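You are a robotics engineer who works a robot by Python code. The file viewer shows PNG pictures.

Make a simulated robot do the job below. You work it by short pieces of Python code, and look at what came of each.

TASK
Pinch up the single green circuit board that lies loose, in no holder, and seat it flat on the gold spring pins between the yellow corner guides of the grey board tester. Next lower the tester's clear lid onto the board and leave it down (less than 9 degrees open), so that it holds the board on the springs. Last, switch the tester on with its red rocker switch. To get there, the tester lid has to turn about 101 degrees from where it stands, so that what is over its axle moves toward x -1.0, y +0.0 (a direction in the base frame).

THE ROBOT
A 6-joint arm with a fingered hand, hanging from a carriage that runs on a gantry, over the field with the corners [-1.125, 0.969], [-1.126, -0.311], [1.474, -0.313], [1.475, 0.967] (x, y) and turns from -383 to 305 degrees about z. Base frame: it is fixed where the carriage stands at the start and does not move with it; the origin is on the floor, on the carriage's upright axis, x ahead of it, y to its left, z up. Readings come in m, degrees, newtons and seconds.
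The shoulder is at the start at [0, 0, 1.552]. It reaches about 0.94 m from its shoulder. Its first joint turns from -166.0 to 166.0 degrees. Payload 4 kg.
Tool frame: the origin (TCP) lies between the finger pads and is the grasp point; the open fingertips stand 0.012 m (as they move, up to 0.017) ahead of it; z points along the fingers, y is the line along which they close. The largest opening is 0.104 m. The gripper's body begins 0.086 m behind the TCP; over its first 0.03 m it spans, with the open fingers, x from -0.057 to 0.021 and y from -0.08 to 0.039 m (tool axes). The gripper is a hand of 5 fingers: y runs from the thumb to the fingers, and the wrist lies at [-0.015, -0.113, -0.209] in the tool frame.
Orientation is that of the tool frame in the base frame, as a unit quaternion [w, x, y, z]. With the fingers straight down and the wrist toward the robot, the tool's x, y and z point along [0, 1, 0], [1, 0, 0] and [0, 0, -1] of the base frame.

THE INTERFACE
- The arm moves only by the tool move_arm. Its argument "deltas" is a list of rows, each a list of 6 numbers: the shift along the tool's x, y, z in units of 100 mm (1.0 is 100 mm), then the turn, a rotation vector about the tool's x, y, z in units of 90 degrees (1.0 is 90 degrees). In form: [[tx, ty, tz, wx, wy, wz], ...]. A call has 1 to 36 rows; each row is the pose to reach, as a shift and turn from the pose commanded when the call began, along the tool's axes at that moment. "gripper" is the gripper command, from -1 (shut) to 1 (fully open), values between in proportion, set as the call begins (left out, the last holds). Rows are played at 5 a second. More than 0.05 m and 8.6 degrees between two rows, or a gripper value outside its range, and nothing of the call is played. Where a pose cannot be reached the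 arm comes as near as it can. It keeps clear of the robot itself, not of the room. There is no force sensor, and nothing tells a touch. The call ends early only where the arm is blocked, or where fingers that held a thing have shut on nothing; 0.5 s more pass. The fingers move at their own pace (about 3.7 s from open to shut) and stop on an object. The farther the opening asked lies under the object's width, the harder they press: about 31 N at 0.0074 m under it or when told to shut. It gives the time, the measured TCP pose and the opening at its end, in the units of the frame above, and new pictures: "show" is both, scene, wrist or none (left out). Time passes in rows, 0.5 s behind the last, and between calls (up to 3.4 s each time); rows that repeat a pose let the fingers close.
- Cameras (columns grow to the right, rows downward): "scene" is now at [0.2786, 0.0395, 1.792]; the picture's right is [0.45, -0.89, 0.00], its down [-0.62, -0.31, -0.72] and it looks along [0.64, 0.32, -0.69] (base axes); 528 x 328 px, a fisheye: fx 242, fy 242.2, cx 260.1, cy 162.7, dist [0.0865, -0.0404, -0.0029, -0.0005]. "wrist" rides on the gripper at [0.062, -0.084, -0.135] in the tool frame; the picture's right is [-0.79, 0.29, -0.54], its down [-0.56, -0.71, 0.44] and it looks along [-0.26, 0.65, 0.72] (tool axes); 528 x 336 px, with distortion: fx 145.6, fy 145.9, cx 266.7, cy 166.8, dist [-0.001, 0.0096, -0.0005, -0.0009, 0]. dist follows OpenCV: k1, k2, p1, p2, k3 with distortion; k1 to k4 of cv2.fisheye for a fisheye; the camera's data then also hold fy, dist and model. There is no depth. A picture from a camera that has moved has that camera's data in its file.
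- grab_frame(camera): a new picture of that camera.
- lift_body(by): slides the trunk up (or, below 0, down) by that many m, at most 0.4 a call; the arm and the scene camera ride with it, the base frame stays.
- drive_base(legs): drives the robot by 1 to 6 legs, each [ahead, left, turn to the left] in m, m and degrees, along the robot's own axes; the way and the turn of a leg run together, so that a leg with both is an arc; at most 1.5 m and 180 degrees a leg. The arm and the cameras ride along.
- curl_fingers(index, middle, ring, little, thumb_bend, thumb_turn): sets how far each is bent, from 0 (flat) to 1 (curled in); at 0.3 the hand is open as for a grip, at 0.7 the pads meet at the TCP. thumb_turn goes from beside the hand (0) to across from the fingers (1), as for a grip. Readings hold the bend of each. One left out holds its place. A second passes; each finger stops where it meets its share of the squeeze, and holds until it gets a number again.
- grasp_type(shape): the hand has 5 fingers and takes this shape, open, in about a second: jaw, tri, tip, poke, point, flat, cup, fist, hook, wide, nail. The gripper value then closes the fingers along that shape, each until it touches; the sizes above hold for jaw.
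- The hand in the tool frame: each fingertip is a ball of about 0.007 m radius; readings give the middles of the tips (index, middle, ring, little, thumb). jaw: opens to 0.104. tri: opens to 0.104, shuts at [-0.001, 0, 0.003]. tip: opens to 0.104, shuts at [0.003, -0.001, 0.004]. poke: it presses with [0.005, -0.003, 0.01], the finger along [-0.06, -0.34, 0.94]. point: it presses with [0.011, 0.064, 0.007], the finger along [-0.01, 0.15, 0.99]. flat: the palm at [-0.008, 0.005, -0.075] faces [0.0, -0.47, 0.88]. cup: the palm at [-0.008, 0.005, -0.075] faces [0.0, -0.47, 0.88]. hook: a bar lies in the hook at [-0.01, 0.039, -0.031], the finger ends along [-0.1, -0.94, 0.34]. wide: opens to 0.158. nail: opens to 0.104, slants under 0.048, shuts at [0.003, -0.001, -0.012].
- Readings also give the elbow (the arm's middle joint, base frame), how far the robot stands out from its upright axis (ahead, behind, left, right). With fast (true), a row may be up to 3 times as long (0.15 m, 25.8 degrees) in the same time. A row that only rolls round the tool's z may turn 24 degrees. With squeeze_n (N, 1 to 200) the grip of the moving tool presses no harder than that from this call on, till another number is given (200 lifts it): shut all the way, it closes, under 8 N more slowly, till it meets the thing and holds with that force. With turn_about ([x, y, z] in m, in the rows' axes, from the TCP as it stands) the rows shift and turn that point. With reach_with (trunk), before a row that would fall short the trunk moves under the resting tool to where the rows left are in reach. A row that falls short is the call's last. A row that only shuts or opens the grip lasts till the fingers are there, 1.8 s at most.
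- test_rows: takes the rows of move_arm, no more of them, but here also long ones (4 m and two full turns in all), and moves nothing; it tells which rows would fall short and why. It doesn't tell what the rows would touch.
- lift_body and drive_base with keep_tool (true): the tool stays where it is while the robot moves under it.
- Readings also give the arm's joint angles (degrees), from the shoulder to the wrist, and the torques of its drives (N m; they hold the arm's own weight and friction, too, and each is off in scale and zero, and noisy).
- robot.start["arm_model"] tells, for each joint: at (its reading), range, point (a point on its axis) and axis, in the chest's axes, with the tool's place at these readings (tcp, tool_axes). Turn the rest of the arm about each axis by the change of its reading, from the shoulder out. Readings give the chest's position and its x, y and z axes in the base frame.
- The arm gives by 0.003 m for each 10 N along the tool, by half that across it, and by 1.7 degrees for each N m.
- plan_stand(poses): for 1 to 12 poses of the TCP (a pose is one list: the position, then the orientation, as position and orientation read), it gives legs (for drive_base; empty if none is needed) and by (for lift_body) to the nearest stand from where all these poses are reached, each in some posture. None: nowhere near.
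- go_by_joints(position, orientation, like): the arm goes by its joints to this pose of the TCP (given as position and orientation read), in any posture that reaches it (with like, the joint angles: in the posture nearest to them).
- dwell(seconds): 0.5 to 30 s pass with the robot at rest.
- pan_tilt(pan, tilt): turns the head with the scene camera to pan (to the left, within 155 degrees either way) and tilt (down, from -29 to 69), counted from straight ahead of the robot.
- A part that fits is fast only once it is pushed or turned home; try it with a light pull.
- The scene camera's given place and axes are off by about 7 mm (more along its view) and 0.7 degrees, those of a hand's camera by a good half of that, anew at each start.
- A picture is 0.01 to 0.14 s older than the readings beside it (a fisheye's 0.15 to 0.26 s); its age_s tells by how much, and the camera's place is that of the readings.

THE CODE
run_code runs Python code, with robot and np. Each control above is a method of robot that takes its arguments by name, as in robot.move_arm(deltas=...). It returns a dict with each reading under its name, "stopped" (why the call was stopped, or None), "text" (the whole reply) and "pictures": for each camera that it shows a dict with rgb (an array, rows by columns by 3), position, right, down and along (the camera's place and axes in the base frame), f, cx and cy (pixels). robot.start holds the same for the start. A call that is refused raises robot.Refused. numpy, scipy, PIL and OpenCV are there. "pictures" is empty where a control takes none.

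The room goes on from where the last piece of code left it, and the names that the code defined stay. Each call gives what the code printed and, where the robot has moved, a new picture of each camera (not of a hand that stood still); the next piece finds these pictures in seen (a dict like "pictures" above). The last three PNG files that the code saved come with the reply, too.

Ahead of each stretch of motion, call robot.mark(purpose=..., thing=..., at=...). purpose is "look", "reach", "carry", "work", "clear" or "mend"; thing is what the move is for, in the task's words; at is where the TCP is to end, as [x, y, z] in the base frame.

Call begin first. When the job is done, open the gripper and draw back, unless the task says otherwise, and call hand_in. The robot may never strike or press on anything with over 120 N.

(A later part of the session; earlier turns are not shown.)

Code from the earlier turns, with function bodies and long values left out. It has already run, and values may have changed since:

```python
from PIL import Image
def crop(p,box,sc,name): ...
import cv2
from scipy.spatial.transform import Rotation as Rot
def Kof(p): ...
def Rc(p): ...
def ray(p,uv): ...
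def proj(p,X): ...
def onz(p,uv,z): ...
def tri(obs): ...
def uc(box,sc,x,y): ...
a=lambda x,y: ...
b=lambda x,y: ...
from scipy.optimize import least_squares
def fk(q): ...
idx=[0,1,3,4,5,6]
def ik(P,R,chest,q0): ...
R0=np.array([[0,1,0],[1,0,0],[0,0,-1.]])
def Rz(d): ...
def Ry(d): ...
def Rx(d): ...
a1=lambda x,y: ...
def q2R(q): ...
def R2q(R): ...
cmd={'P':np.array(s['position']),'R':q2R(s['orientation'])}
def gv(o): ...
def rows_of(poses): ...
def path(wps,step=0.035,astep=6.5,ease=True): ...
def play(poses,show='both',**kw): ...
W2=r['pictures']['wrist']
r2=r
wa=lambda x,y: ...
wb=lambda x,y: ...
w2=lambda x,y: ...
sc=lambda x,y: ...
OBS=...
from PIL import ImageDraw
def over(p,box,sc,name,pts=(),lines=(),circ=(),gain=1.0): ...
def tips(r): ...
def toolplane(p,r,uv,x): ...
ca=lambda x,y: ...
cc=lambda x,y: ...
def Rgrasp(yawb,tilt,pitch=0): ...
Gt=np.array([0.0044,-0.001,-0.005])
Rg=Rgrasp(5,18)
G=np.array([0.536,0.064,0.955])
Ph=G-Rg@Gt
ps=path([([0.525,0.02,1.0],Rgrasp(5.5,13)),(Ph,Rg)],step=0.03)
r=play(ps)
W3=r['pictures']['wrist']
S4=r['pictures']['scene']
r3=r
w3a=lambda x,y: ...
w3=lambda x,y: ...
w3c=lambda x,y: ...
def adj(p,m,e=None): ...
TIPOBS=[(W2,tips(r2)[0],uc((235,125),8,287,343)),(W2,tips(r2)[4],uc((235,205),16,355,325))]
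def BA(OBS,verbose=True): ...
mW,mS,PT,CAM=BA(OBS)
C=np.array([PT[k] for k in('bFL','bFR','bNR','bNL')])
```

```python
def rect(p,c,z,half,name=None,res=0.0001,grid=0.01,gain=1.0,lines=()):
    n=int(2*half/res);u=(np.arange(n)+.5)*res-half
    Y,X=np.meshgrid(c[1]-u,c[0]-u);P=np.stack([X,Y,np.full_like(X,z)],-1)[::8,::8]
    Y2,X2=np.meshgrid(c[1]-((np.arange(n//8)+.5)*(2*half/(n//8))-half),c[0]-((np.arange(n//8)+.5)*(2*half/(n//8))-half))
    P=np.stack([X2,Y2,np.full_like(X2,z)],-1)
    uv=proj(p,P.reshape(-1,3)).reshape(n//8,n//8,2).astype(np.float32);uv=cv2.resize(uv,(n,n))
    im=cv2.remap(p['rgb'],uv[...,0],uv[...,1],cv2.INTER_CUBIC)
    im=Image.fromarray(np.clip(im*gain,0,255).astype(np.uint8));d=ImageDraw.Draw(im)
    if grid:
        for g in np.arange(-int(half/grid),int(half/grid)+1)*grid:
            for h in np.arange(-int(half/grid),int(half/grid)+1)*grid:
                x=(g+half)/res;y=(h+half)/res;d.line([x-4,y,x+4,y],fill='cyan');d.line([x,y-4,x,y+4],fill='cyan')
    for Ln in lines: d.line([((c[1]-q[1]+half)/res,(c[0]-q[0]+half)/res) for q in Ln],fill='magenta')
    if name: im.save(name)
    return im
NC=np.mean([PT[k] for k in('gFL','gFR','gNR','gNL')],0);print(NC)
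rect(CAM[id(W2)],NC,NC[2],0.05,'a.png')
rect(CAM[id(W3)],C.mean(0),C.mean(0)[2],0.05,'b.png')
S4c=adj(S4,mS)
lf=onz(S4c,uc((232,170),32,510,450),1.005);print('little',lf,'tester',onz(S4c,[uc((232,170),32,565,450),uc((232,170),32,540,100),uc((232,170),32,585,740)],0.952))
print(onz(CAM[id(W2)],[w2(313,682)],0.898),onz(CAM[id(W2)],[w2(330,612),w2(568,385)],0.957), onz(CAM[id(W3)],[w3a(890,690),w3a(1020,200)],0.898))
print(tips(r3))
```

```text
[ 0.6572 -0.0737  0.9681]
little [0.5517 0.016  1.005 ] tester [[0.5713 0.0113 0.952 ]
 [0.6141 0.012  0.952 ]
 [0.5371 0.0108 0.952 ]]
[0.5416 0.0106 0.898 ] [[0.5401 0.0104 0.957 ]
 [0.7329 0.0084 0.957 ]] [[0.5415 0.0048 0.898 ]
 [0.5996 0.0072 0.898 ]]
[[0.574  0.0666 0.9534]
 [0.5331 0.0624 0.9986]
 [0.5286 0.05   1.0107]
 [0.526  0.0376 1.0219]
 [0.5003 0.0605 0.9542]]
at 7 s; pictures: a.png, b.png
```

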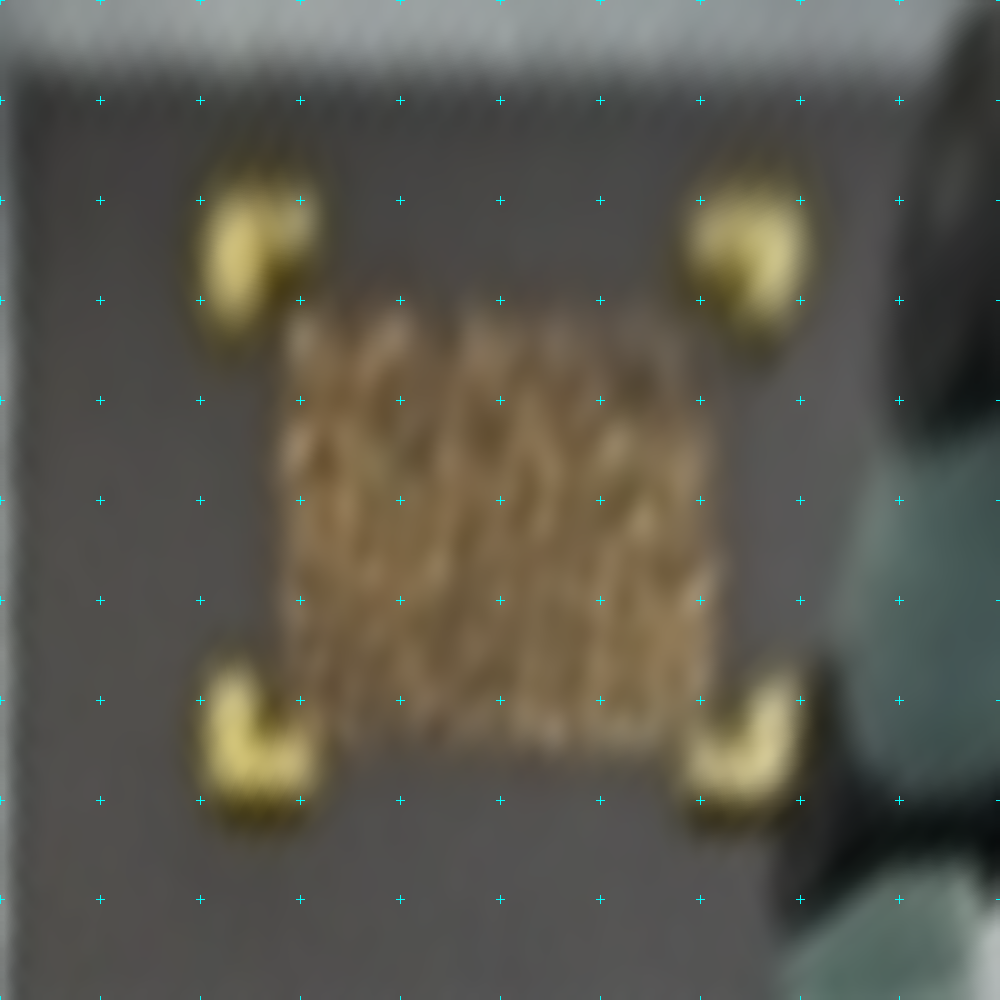

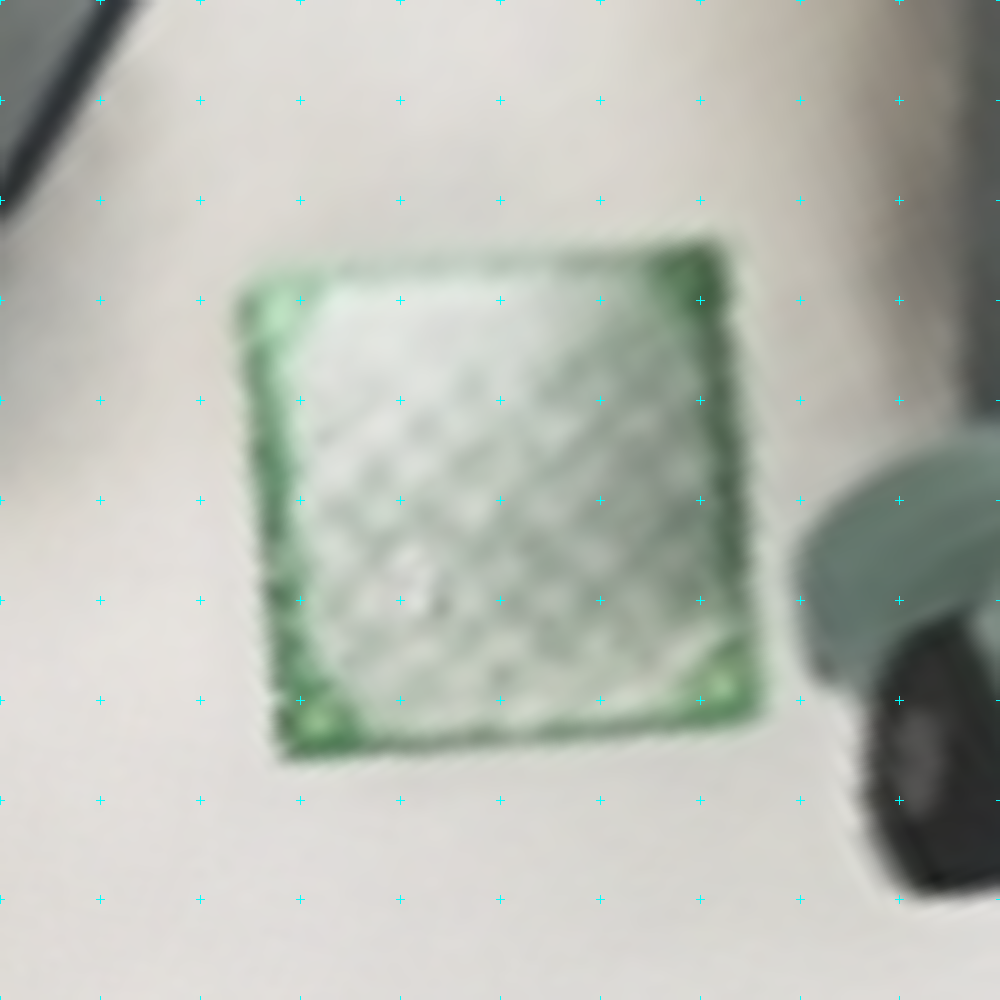

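```python
OFF=np.array([0.0009,-0.0001,0.0])
BC=C.mean(0)
Rg=Rgrasp(4.8,19)
Gxy=BC+Rz(4.8)@np.array([0,0.008,0])
G=np.array([Gxy[0],Gxy[1],0.912])
ps=path([(G-Rg@Gt-OFF,Rg)],step=0.012)
r=play(ps,gripper=gv(0.056))
W4=r['pictures']['wrist'];S5=r['pictures']['scene'];r4=r
T=tips(r);print(T)
over(adj(W4,mW),(225,145,315,245),11,'a.png',circ=[(T[0],.007),(T[4],.007)],lines=[np.r_[C,C[:1]]],pts=[[*T[0][:2],0.897],[*T[4][:2],0.897]])
crop(S5,(228,170,262,206),28,'b.png')
```

```text
stopped None t 8.6 pos [0.5332, 0.0526, 0.9077] err mm [ 0.6 -1.2 -1. ] rot err [ 0.19 -0.14 -0.33]
  opening 0.0558
  bend [0.54, 0.93, 0.95, 0.96, 0.38, 1.0]
  fingertips [[0.0095, 0.035, -0.0071], [-0.0107, -0.0036, -0.0469], [-0.0264, -0.0075, -0.0546], [-0.042, -0.01, -0.0605], [0.0003, -0.0354, -0.0075]]
  joint angles [-21.3, 14.2, 0.0, 65.8, 38.7, -39.7, -18.9]
  joint torques [0.12, 15.77, 0.22, 9.03, 0.18, 1.05, -0.04]
  chest position [-0.0006, -0.0003, 1.5523]
[[0.5683 0.0628 0.9128]
 [0.5279 0.0577 0.9554]
 [0.5231 0.0454 0.9675]
 [0.5198 0.0326 0.978 ]
 [0.4976 0.0563 0.9133]]
at 9 s; pictures: scene, wrist, a.png, b.png
```

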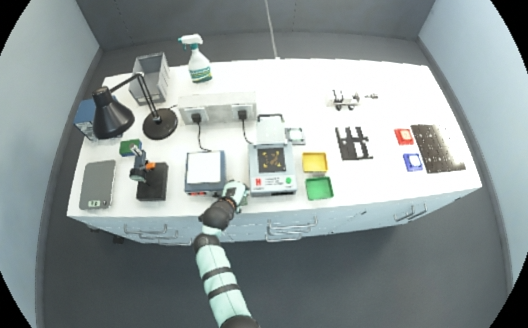

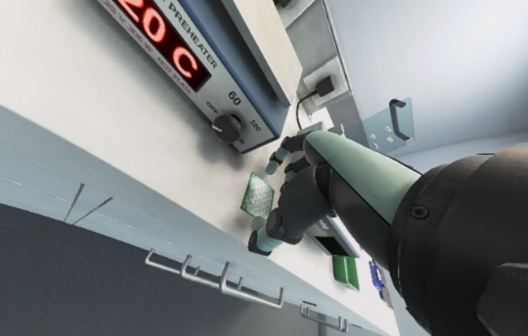

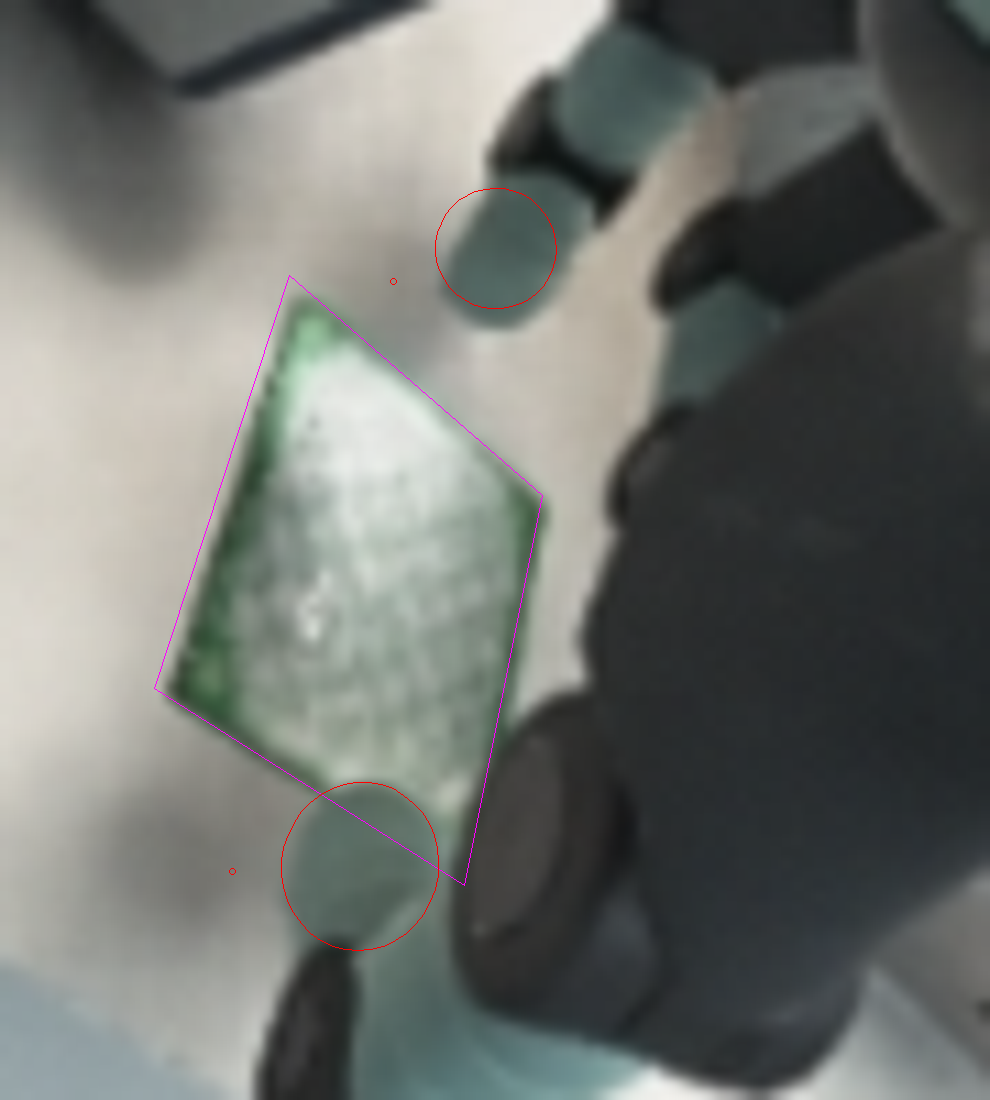

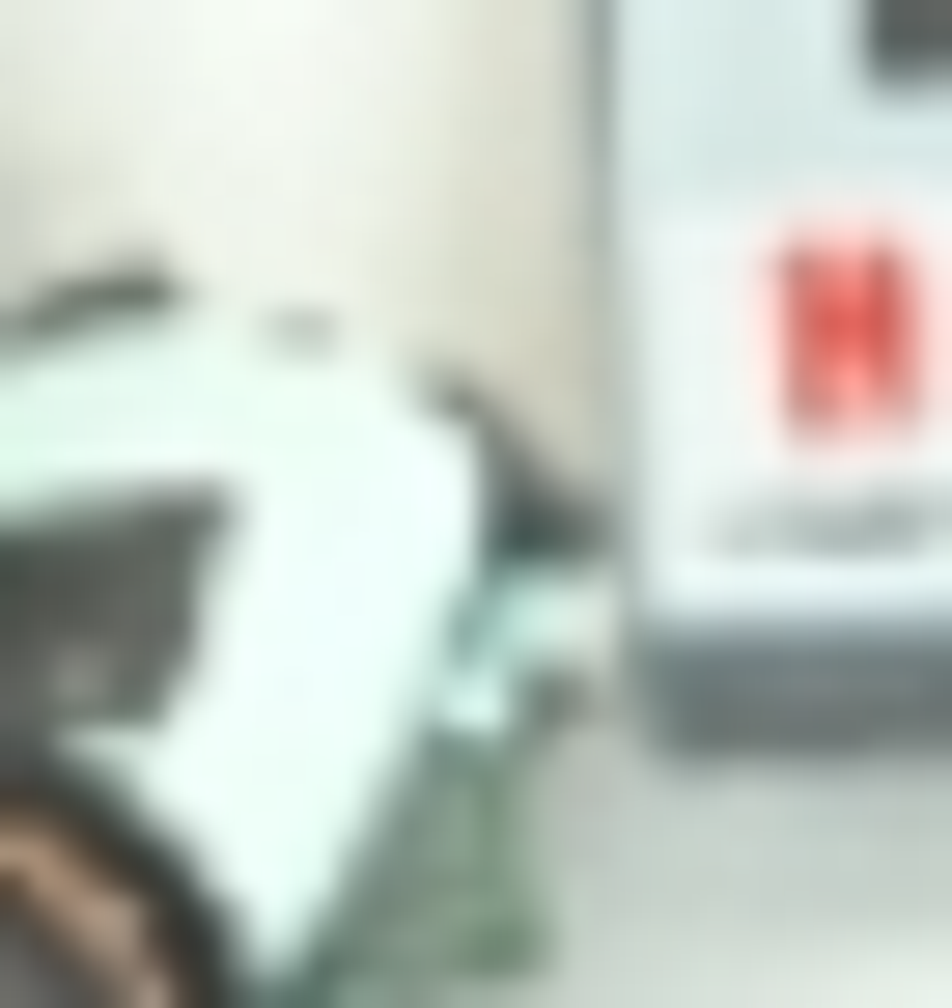

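```python
crop(W4,(270,40,430,170),7,'a.png')
crop(W4,(230,160,290,230),15,'b.png')
crop(W4,(120,0,300,170),6,'c.png')
print(r4['text'])
```

```text
t: 8.6
position: [0.5332, 0.0526, 0.9077]
orientation: [0.127, 0.71, 0.685, -0.103]
opening: 0.0558
shape: nail
bend: [0.54, 0.93, 0.95, 0.96, 0.38, 1.0]
fingertips: [[0.0095, 0.035, -0.0071], [-0.0107, -0.0036, -0.0469], [-0.0264, -0.0075, -0.0546], [-0.042, -0.01, -0.0605], [0.0003, -0.0354, -0.0075]]
joint angles: [-21.3, 14.2, 0.0, 65.8, 38.7, -39.7, -18.9]
joint torques: [0.12, 15.77, 0.22, 9.03, 0.18, 1.05, -0.04]
elbow: [0.1176, 0.0489, 1.1963]
joints allow a turn about the tool's z of: [40.0, -90.0]
trunk travel left (down, up): [-0.502, 0.096]
robot x, y, heading: [-0.0011, -0.0008, -0.1]
stands out: [0.598, 0.094, 0.182, 0.094]
chest position: [-0.0006, -0.0003, 1.5523]
chest axes: [[1.0, 0.0, 0.0], [0.0, 1.0, 0.0], [0.0, 0.0, 1.0]]
head pan, tilt: [-4.1, 64.1]
at 9 s; pictures: a.png, b.png, c.png
```

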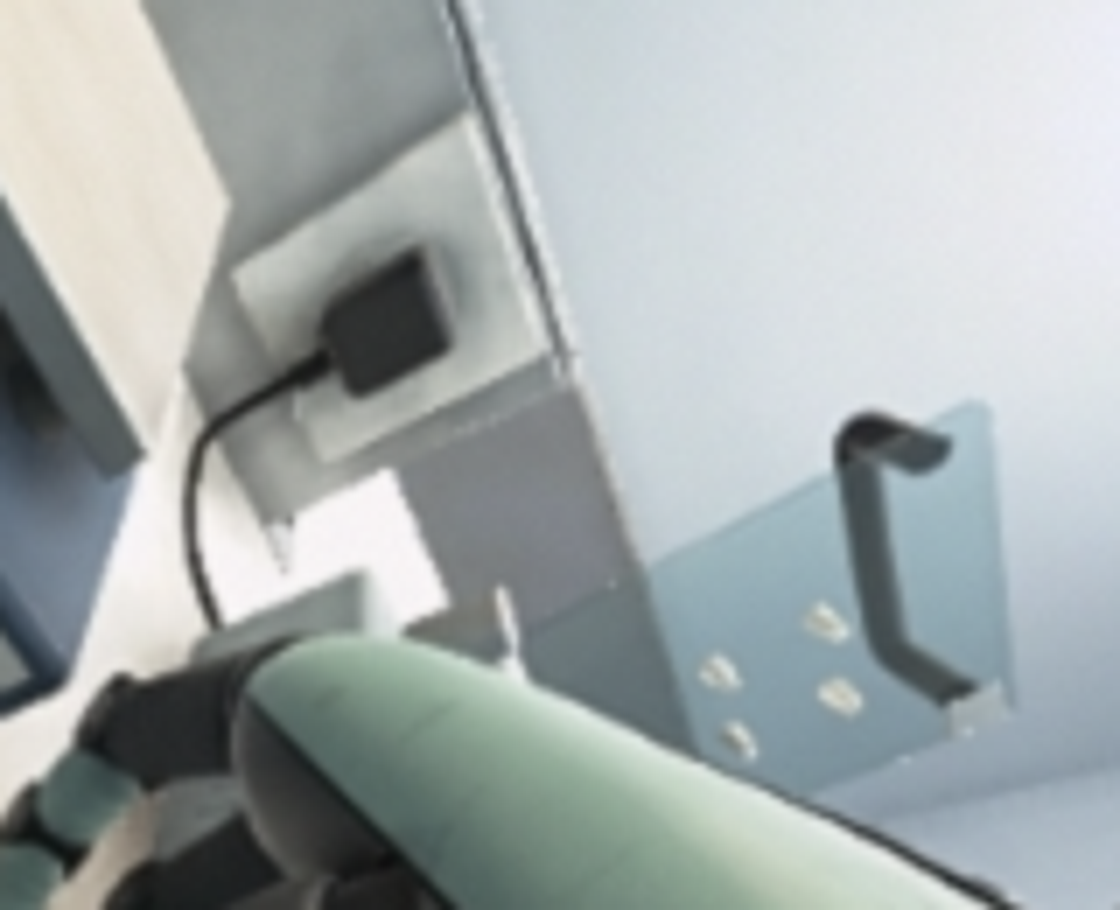

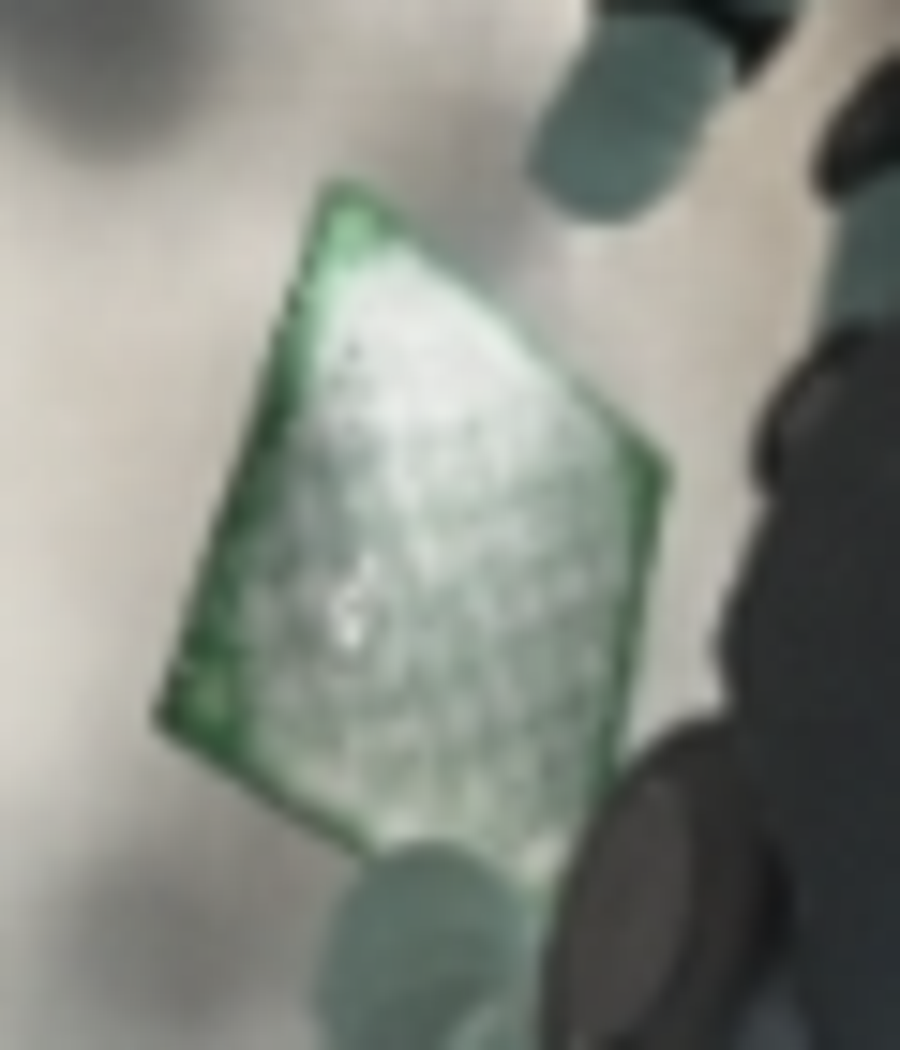

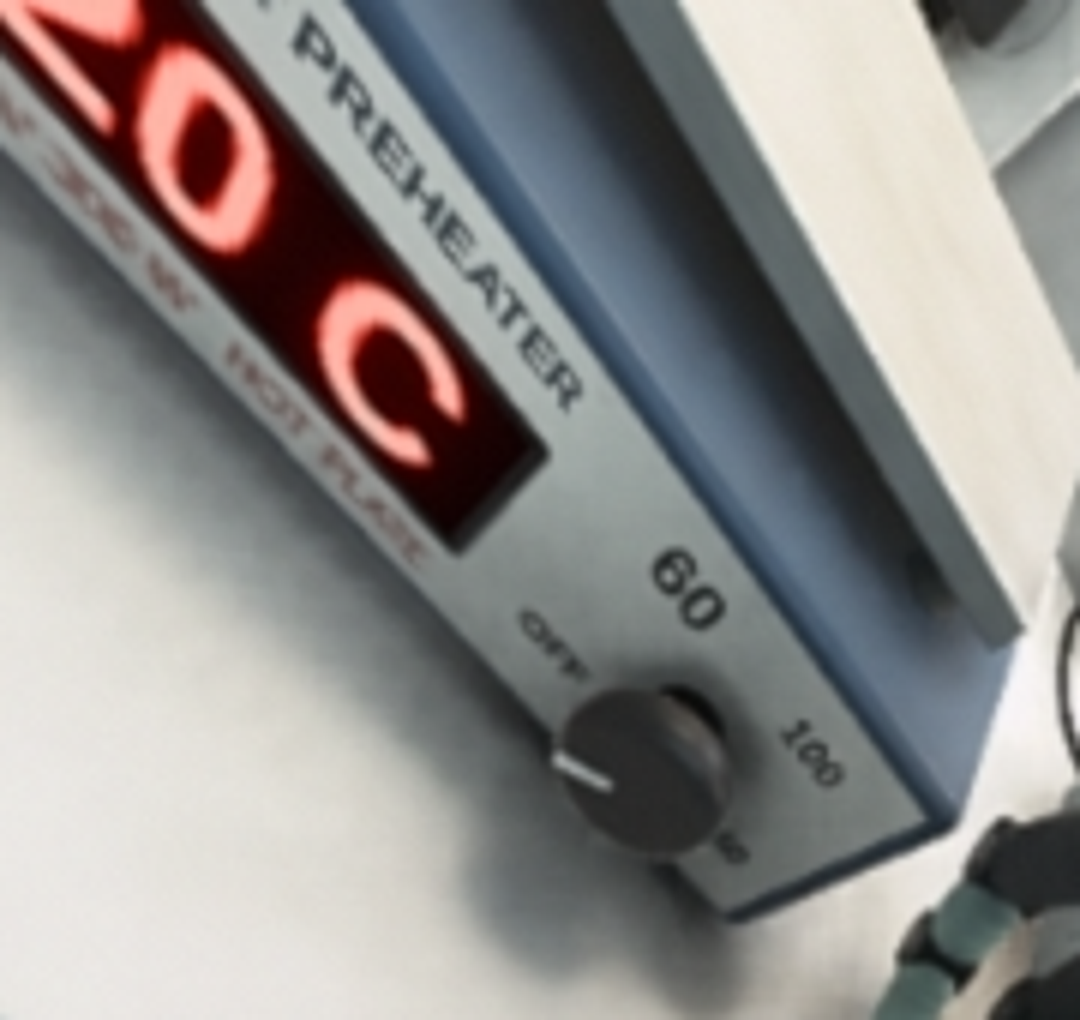

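```python
w4a=lambda x,y:uc((270,40),7,x,y); w4b=lambda x,y:uc((230,160),15,x,y)
OBS['bFL'].append((W4,w4b(330,163)));OBS['bFR'].append((W4,w4b(674,465)));OBS['bNL'].append((W4,w4b(148,718)))
OBS['hpFR'].append((W4,w4a(231,200)));OBS['hpNR'].append((W4,w4a(146,452)))
OBS['postL'].append((W4,w4a(928,452)));OBS['postR'].append((W4,w4a(962,698)))
OBS['lidTL'].append((W4,w4a(986,398)))
OBS['sock2a'].append((W4,w4a(231,270)));OBS['sock2b'].append((W4,w4a(323,465)));OBS['sock2c'].append((W4,w4a(470,112)))
TIPOBS+=[(W4,tips(r4)[0],uc((225,145),11,500,262)),(W4,tips(r4)[4],uc((225,145),11,362,865))]
import inspect
def BA(OBS,verbose=True,sp=0.0006,sr=0.2):
    names=list(OBS);X0=np.array([tri(OBS[k])[0] for k in names])
    views=[]
    for k in names:
        for p,_ in OBS[k]:
            if not any(p is v for v in views): views.append(p)
    nv=len(views)
    per=[([j for j,k in enumerate(names) for p,_ in OBS[k] if p is v],np.array([uv for k in names for p,uv in OBS[k] if p is v])) for v in views]
    def cams(x): return {id(v):adj(v,x[6:12] if v['model']=='fisheye' else x[:6],x[12+6*i:18+6*i]) for i,v in enumerate(views)}
    def f(x):
        C=cams(x);X=x[12+6*nv:].reshape(-1,3);res=[]
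        for v,(js,uv) in zip(views,per): res+=list(((proj(C[id(v)],X[js])-uv)/0.35).ravel())
        for p,Xk,uv in TIPOBS: res+=list((proj(adj(p,x[:6]),Xk)-uv)/1.0)
        res+=list(x[:3]/np.array([.002,.002,.0035]))+list(x[3:6]/np.radians(.3))+list(x[6:9]/np.array([.004,.004,.007]))+list(x[9:12]/np.radians(.5))
        E=x[12:12+6*nv].reshape(-1,6);res+=list((E[:,:3]/sp).ravel())+list((E[:,3:]/np.radians(sr)).ravel())
        return np.array(res)
    sol=least_squares(f,np.r_[np.zeros(12+6*nv),X0.ravel()],loss='soft_l1',f_scale=1.5,x_scale=0.003,max_nfev=40)
    x=sol.x;C=cams(x);X=x[12+6*nv:].reshape(-1,3);sd=np.sqrt(np.diag(np.linalg.inv(sol.jac.T@sol.jac)))[12+6*nv:].reshape(-1,3)
    if verbose:
        print('wrist',x[:3]*1000,np.degrees(x[3:6]),'scene',x[6:9]*1000,np.degrees(x[9:12]))
        for k,Xk,sk in zip(names,X,sd): print(k,Xk,np.round(sk*1000,1),[round(float(np.linalg.norm(proj(C[id(p)],Xk)-uv)),1) for p,uv in OBS[k]])
        E=x[12:12+6*nv].reshape(-1,6);print(np.round(np.c_[E[:,:3]*1000,np.degrees(E[:,3:])],2))
    return x[:6],x[6:12],dict(zip(names,X)),C
mW,mS,PT,CAM=BA(OBS)
C=np.array([PT[k] for k in('bFL','bFR','bNR','bNL')]);BC=C.mean(0)
print(BC,np.linalg.norm(C-np.roll(C,1,0),axis=1))
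def truept(p,X):  # a point fixed to the hand, in the fitted frame
    a_=adj(p,mW);b_=CAM[id(p)];return (np.array(X)-a_['position'])@Rc(a_)@Rc(b_).T+b_['position']
T=truept(W4,tips(r4));print((T[[0,4]]-BC)@Rz(4.8))
```

```text
wrist [ 0.8162 -0.5489 -4.6391] [-0.1363  0.1978 -0.1446] scene [0.0647 0.4446 1.3285] [-0.4143  0.0446 -0.1618]
bFL [0.5546 0.0786 0.8998] [1.3 1.4 1.7] [0.3, 0.4, 0.1, 0.2]
bFR [0.5585 0.03   0.9004] [1.3 1.4 1.6] [0.3, 0.4, 0.1, 0.1, 0.3]
bNR [0.5098 0.0258 0.8995] [1.3 1.3 1.6] [0.2, 0.3, 0.1, 0.4]
bNL [0.5064 0.0743 0.8996] [1.2 1.4 1.6] [0.1, 0.7, 0.1, 0.2]
gFL [ 0.6824 -0.0474  0.9685] [1.9 1.4 2. ] [0.1, 0.2, 0.1, 0.1]
gFR [ 0.6808 -0.098   0.9694] [1.9 1.5 2. ] [0.2, 0.1, 0.1, 0.2]
gNR [ 0.631  -0.0979  0.9697] [1.7 1.4 1.9] [0.4, 0.2, 0.2, 0.1]
gNL [ 0.6314 -0.0478  0.9692] [1.6 1.4 1.9] [0.1, 0.0, 0.1, 0.1]
btn [ 0.5708 -0.126   0.9666] [1.4 1.3 1.8] [0.1, 0.2, 0.3, 0.2]
rock [ 0.5709 -0.0186  0.9697] [2.3 1.3 3.3] [0.0, 0.2, 0.2]
pNL [ 0.6089 -0.0237  0.9621] [2.4 1.4 3. ] [0.1, 0.3, 0.2]
pFL [ 0.7043 -0.0238  0.9664] [2.9 1.5 2.8] [0.1, 0.4, 0.5]
hpFR [0.6977 0.1164 0.9728] [1.7 1.5 1.8] [1.5, 0.2, 0.1, 0.5]
hpNR [0.5818 0.1165 0.9714] [1.3 1.4 1.6] [0.2, 0.3, 0.2, 0.0]
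hingeL [ 0.7161 -0.0155  0.9904] [2.7 1.5 2.5] [0.0, 0.0]
postL [ 0.7482 -0.0336  1.0833] [1.8 1.6 1.9] [0.2, 0.1, 0.4, 0.2, 0.2]
postR [ 0.7459 -0.1132  1.0831] [1.9 1.7 2. ] [0.4, 0.6, 0.2, 0.4, 0.2]
lidTL [ 0.7475 -0.0248  1.0936] [2.  1.6 1.9] [0.1, 0.0, 0.0]
lidTR [ 0.7405 -0.1212  1.0929] [2.5 1.8 2. ] [0.0, 0.0]
sock1 [0.8709 0.1724 0.9372] [3.9 2.1 2.5] [0.2, 0.2]
sock2a [0.8768 0.0665 0.9339] [3.7 1.8 2.5] [0.4, 0.1, 0.3]
sock2b [ 0.8698 -0.013   0.9345] [3.6 1.9 2.4] [0.2, 0.2, 0.1]
sock2c [0.8753 0.0668 1.0159] [3.2 1.8 2.2] [0.3, 0.1, 0.2]
[[ 0.07 -0.32  0.02  0.    0.02  0.03]
 [-0.03 -0.06 -0.05 -0.14  0.06 -0.01]
 [-0.28  0.04  0.47 -0.1  -0.05 -0.08]
 [ 0.15  0.21 -0.32 -0.07 -0.03  0.03]
 [ 0.02  0.08 -0.1   0.04  0.07 -0.01]
 [ 0.06  0.03  0.02  0.07 -0.06  0.  ]]
[0.5323 0.0522 0.8998] [0.0484 0.0488 0.0488 0.0486]
[[ 0.037   0.0078  0.0128]
 [-0.034   0.0072  0.0133]]
at 9 s; pictures: none, as the robot has not moved
```

```python
def rel(d): return (cmd['P']+np.array(d),cmd['R'])
def look(r,name='a.png',box=(225,145,315,245),sc=11,lines=()):
    T=tips(r);over(adj(r['pictures']['wrist'],mW),box,sc,name,circ=[(T[0],.007),(T[4],.007)],lines=lines,gain=1.2);print('tips',T[[0,4]])
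r=play([rel([-0.0007,0.0004,-0.004]),rel([-0.0007,0.0004,-0.0062]),rel([-0.0007,0.0004,-0.0075])])
r5=r;look(r,lines=[np.r_[C,C[:1]]])
```

```text
stopped None t 9.6 pos [0.5344, 0.0537, 0.904] err mm [ 2.5 -0.5  2.8] rot err [ 0.28 -0.05 -0.26]
  opening 0.0556
  bend [0.55, 0.93, 0.95, 0.96, 0.38, 1.0]
  fingertips [[0.0096, 0.0332, -0.007], [-0.0107, -0.0036, -0.0469], [-0.0264, -0.0075, -0.0546], [-0.042, -0.01, -0.0605], [0.0006, -0.0368, -0.0082]]
  joint angles [-21.3, 14.6, 0.0, 64.4, 38.1, -38.9, -17.9]
  joint torques [-0.24, 12.53, 0.04, 6.96, -0.11, 0.51, -0.04]
  chest position [-0.0005, -0.0003, 1.5524]
tips [[0.5677 0.0641 0.9088]
 [0.4974 0.0579 0.9102]]
at 10 s; pictures: scene, wrist, a.png
```

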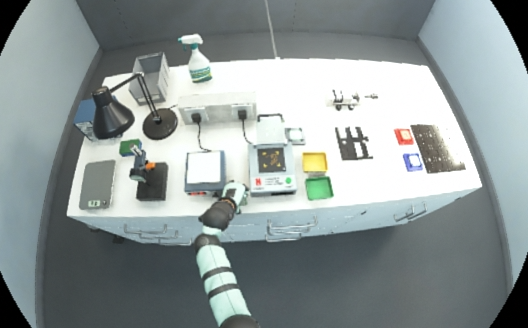

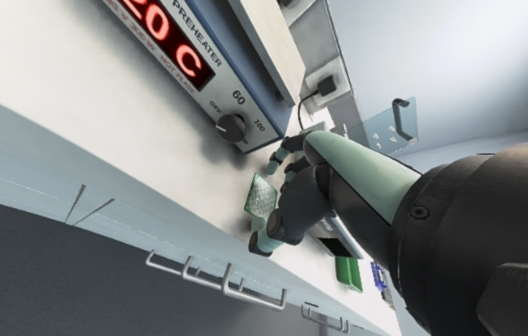

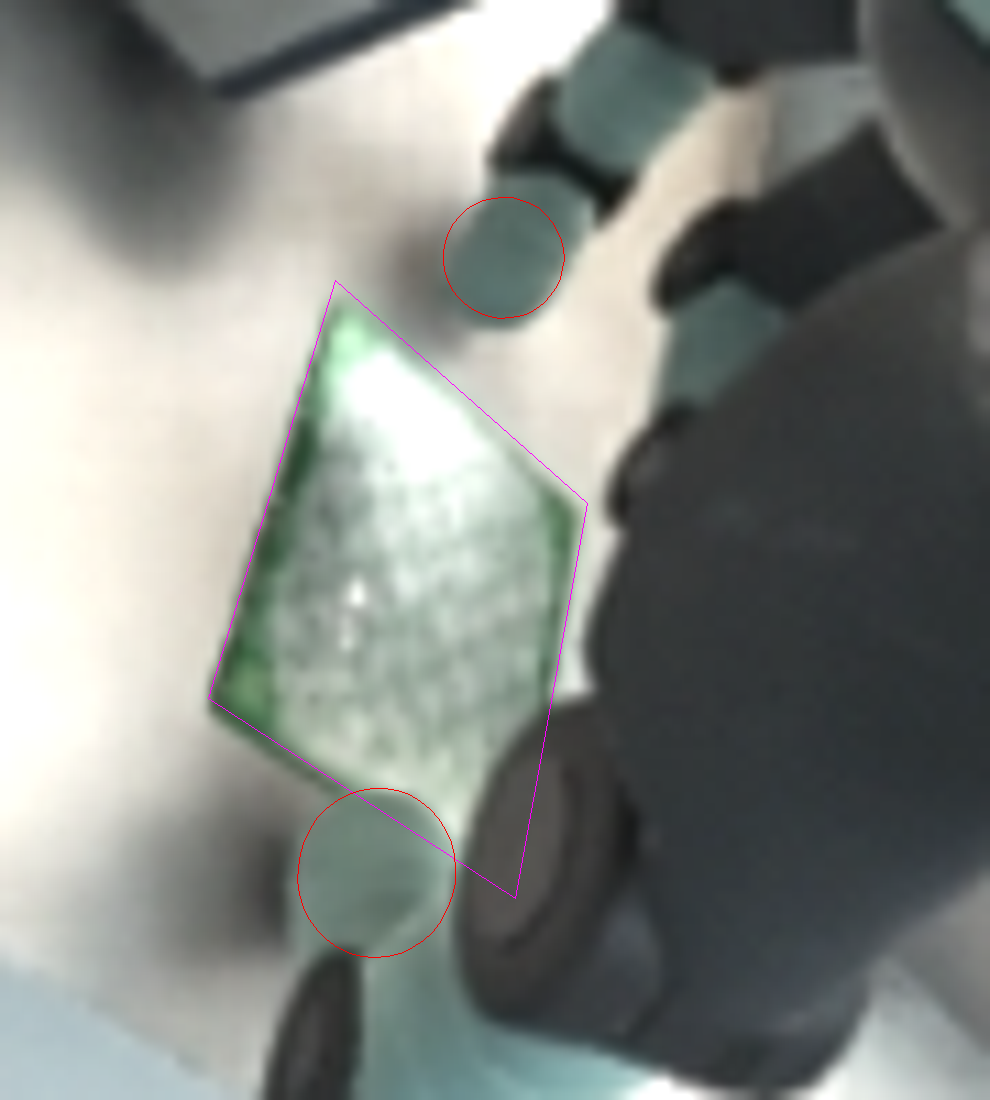

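```python
def jac(q,Xt):
    J=np.zeros((3,7));p,R,_=fk(q);X=p+R@Xt
    for i in idx:
        q2=np.array(q,float);q2[i]+=0.01;p2,R2,_=fk(q2);J[:,i]=(p2+R2@Xt-X)/np.radians(0.01)
    return J
dt=np.array(r5['joint torques'])-np.array(r4['joint torques']);print(dt)
for n,Xt in dict(index=[0.012,0.03,0],thumb=[0.003,-0.03,0],mid=[0.007,0,0],little=[-0.055,0.02,-0.035]).items():
    J=jac(r5['joint angles'],np.array(Xt));w=1/np.array([.2,.25,1e3,.2,.07,.07,.04])
    F=np.linalg.lstsq(-J.T*w[:,None],dt*w,rcond=None)[0];print(n,F,-J.T@F,np.linalg.norm((-J.T@F-dt)*w))
for r_ in (r2,r3,r4,r5):
    p,R,_=fk(r_['joint angles']);print(p+r_['chest position']-r_['position'],np.degrees(Rot.from_matrix(R@q2R(r_['orientation']).T).as_rotvec()))
crop(r5['pictures']['scene'],(228,170,262,206),28,'b.png')
crop(r5['pictures']['wrist'],(240,150,290,200),20,'a.png')
crop(r5['pictures']['wrist'],(230,200,280,250),20,'c.png')
```

```text
[-0.36 -3.24 -0.18 -2.07 -0.29 -0.54  0.  ]
index [-1.2603 -0.2669  6.0537] [-0.0697 -2.4966  0.     -2.1531 -0.3024 -0.7046 -0.0455] 4.239898257442097
thumb [-0.2015 -0.3612  6.3448] [-0.1705 -2.9045  0.     -2.1854 -0.2403 -0.6121  0.0751] 2.8507000833220713
mid [-0.8799 -0.3313  6.3919] [-0.1238 -2.7096  0.     -2.2044 -0.2929 -0.6589  0.0155] 3.0635326274794776
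little [-0.6903 -0.1228  5.4232] [-0.0592 -2.396   0.     -1.9284 -0.2979 -0.7509  0.1045] 5.484220780083647
[-0.0015  0.0001  0.0007] [-0.1162 -0.0401 -0.0632]
[-0.0014 -0.0007 -0.0005] [ 0.0089  0.0151 -0.1669]
[-0.0012 -0.0006  0.0006] [0.0129 0.0854 0.0486]
[-0.0011 -0.0002  0.0001] [ 0.0536 -0.0709 -0.0737]
at 10 s; pictures: b.png, a.png, c.png
```

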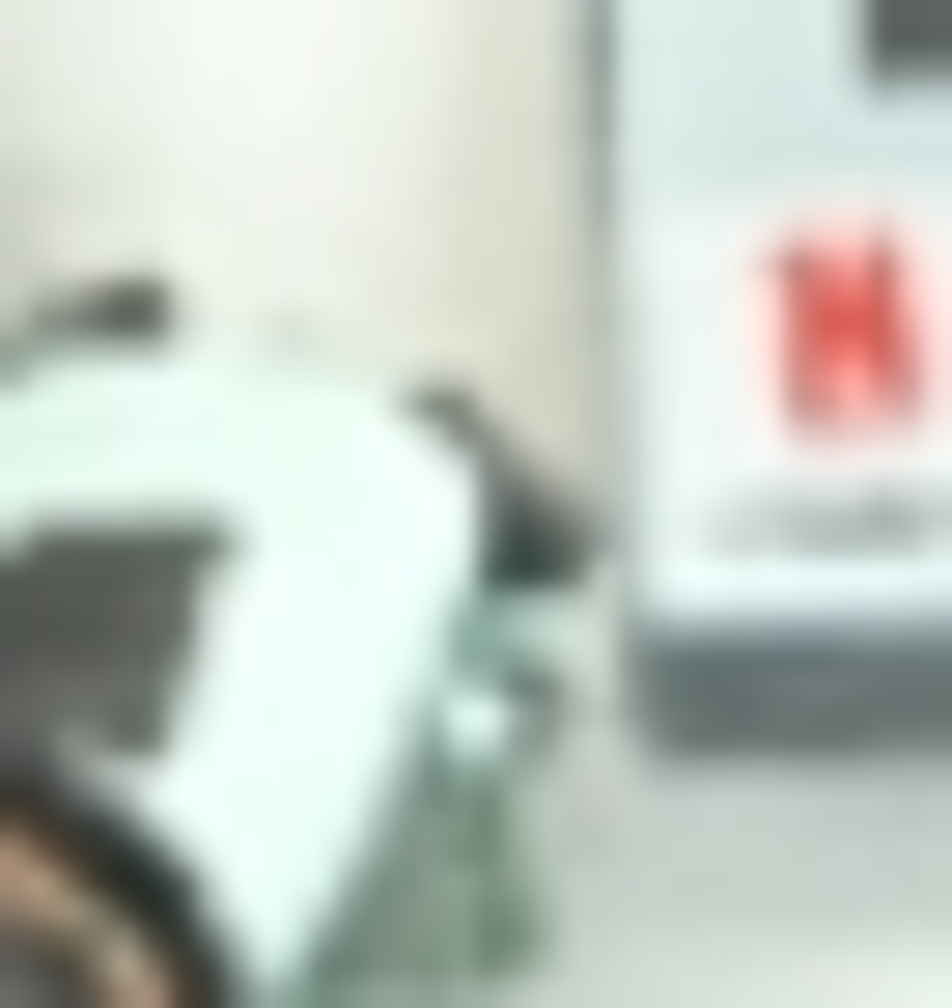

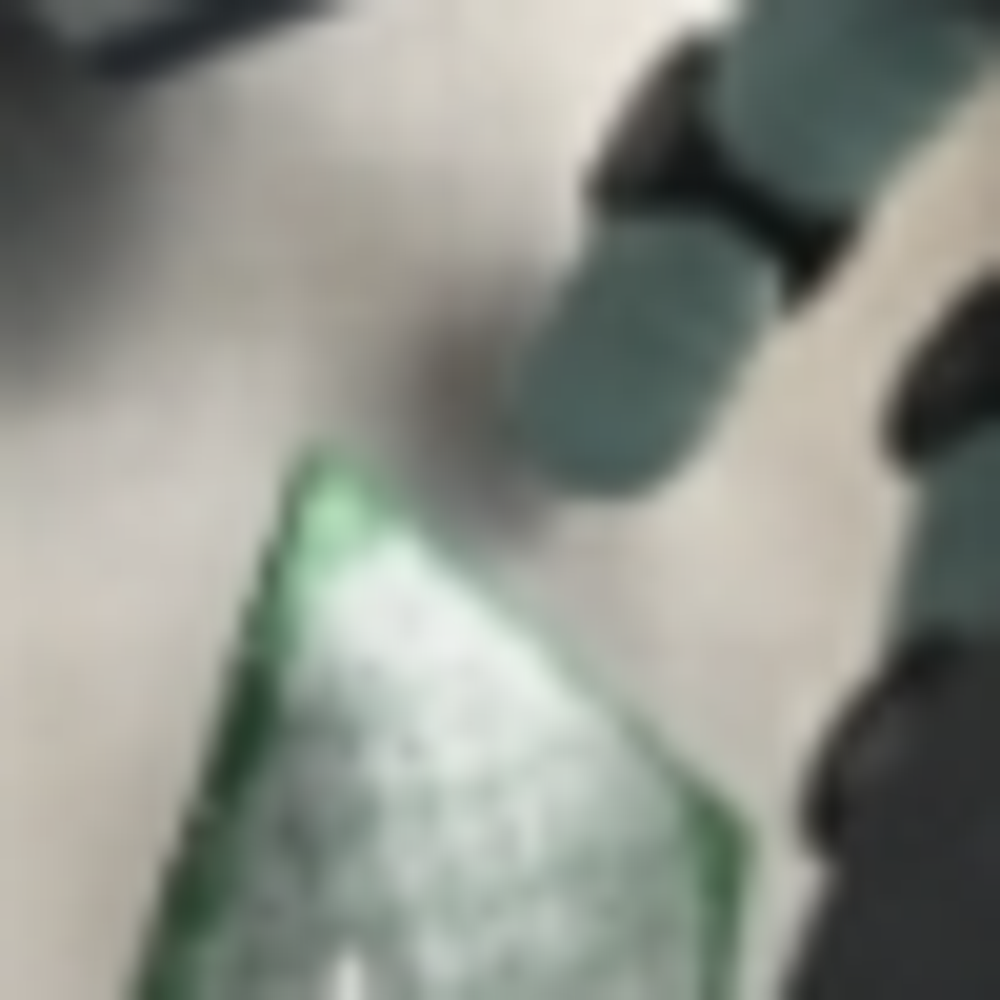

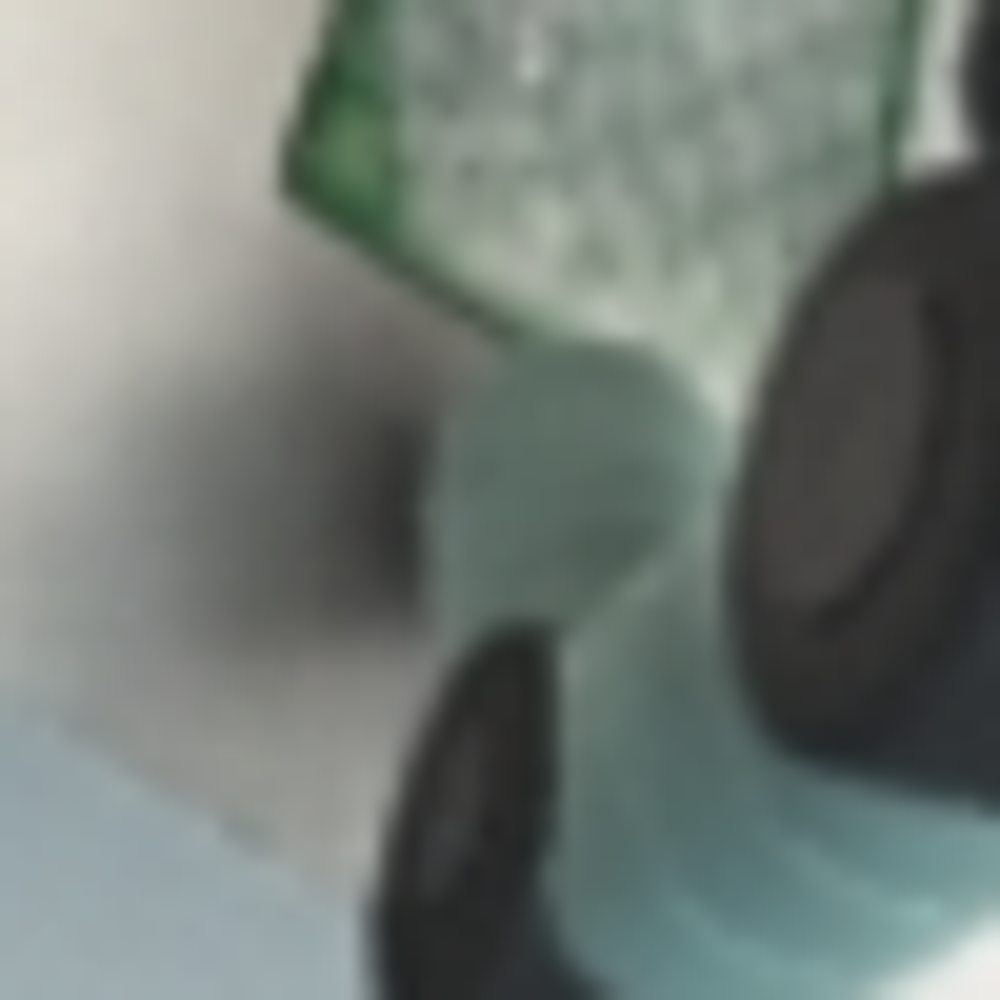

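```python
def about(Xt,dR,d=(0,0,0)):
    X=cmd['P']+cmd['R']@np.array(Xt);R=dR@cmd['R'];return (X-R@np.array(Xt)+np.array(d),R)
th=[0.0005,-0.033,0.0]
ps=[about(th,Ry(0.9*u),[0,0,-0.0017*u]) for u in (0.33,0.66,1,1,1,1)]
r=play(ps,gripper=-1,squeeze_n=5)
r6=r;look(r,lines=[np.r_[C,C[:1]]])
```

```text
stopped None t 11.3 pos [0.5314, 0.0534, 0.8994] err mm [-0.5 -0.8  0.4] rot err [-0.04 -0.29 -0.29]
  opening 0.0169
  bend [0.74, 0.93, 0.95, 0.96, 0.5, 1.0]
  fingertips [[0.0074, 0.0109, -0.0121], [-0.0107, -0.0036, -0.0469], [-0.0264, -0.0075, -0.0546], [-0.042, -0.01, -0.0605], [0.0005, -0.0184, -0.0128]]
  joint angles [-21.4, 14.9, 0.0, 63.4, 38.2, -39.1, -18.0]
  joint torques [-0.36, 15.46, -0.28, 8.88, 0.31, 0.94, -0.07]
  chest position [-0.0006, -0.0003, 1.5523]
tips [[0.5424 0.064  0.9087]
 [0.5128 0.0586 0.9109]]
at 11 s; pictures: scene, wrist, a.png
```

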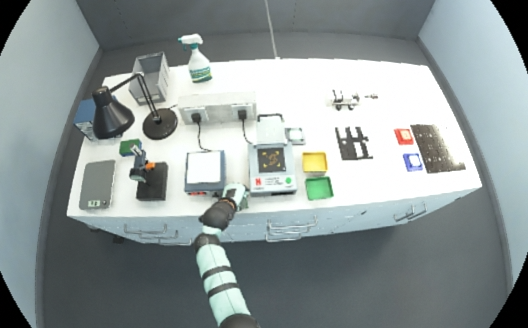

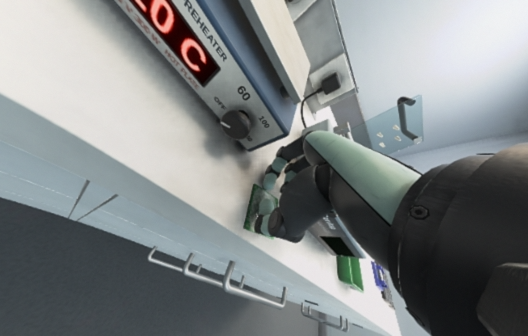

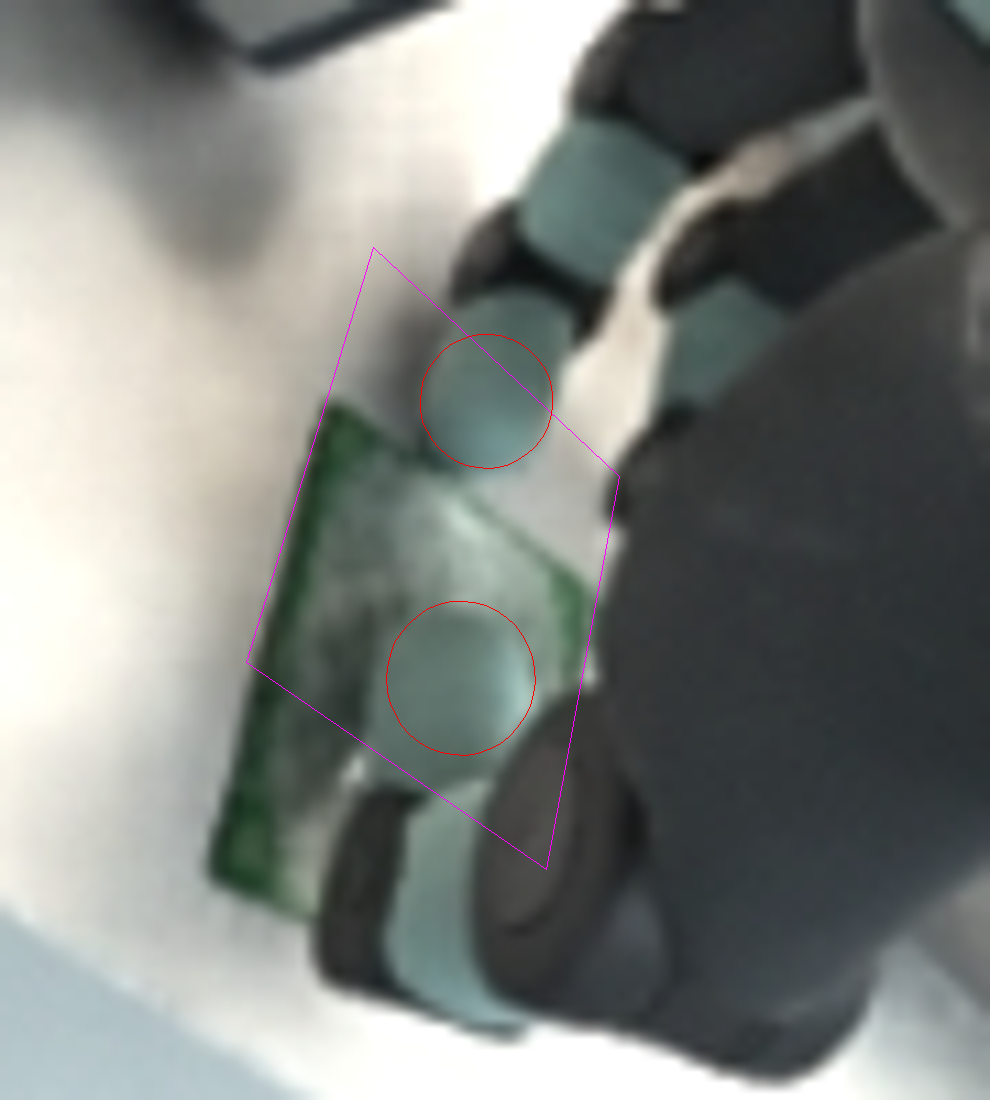

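```python
g=robot.grab_frame(camera='wrist');print(g['text']);print(g.keys())
W7=g['pictures']['wrist'];S7=robot.grab_frame(camera='scene')['pictures']['scene']
crop(W7,(225,165,305,265),11,'a.png')
rect(adj(W7,mW),[0.51,0.05],0.9005,0.06,'b.png',gain=1.2)
crop(S7,(222,170,262,215),24,'c.png')
```

```text
taken
dict_keys(['stopped', 'text', 'taken', 'pictures'])
at 12 s; pictures: a.png, b.png, c.png
```

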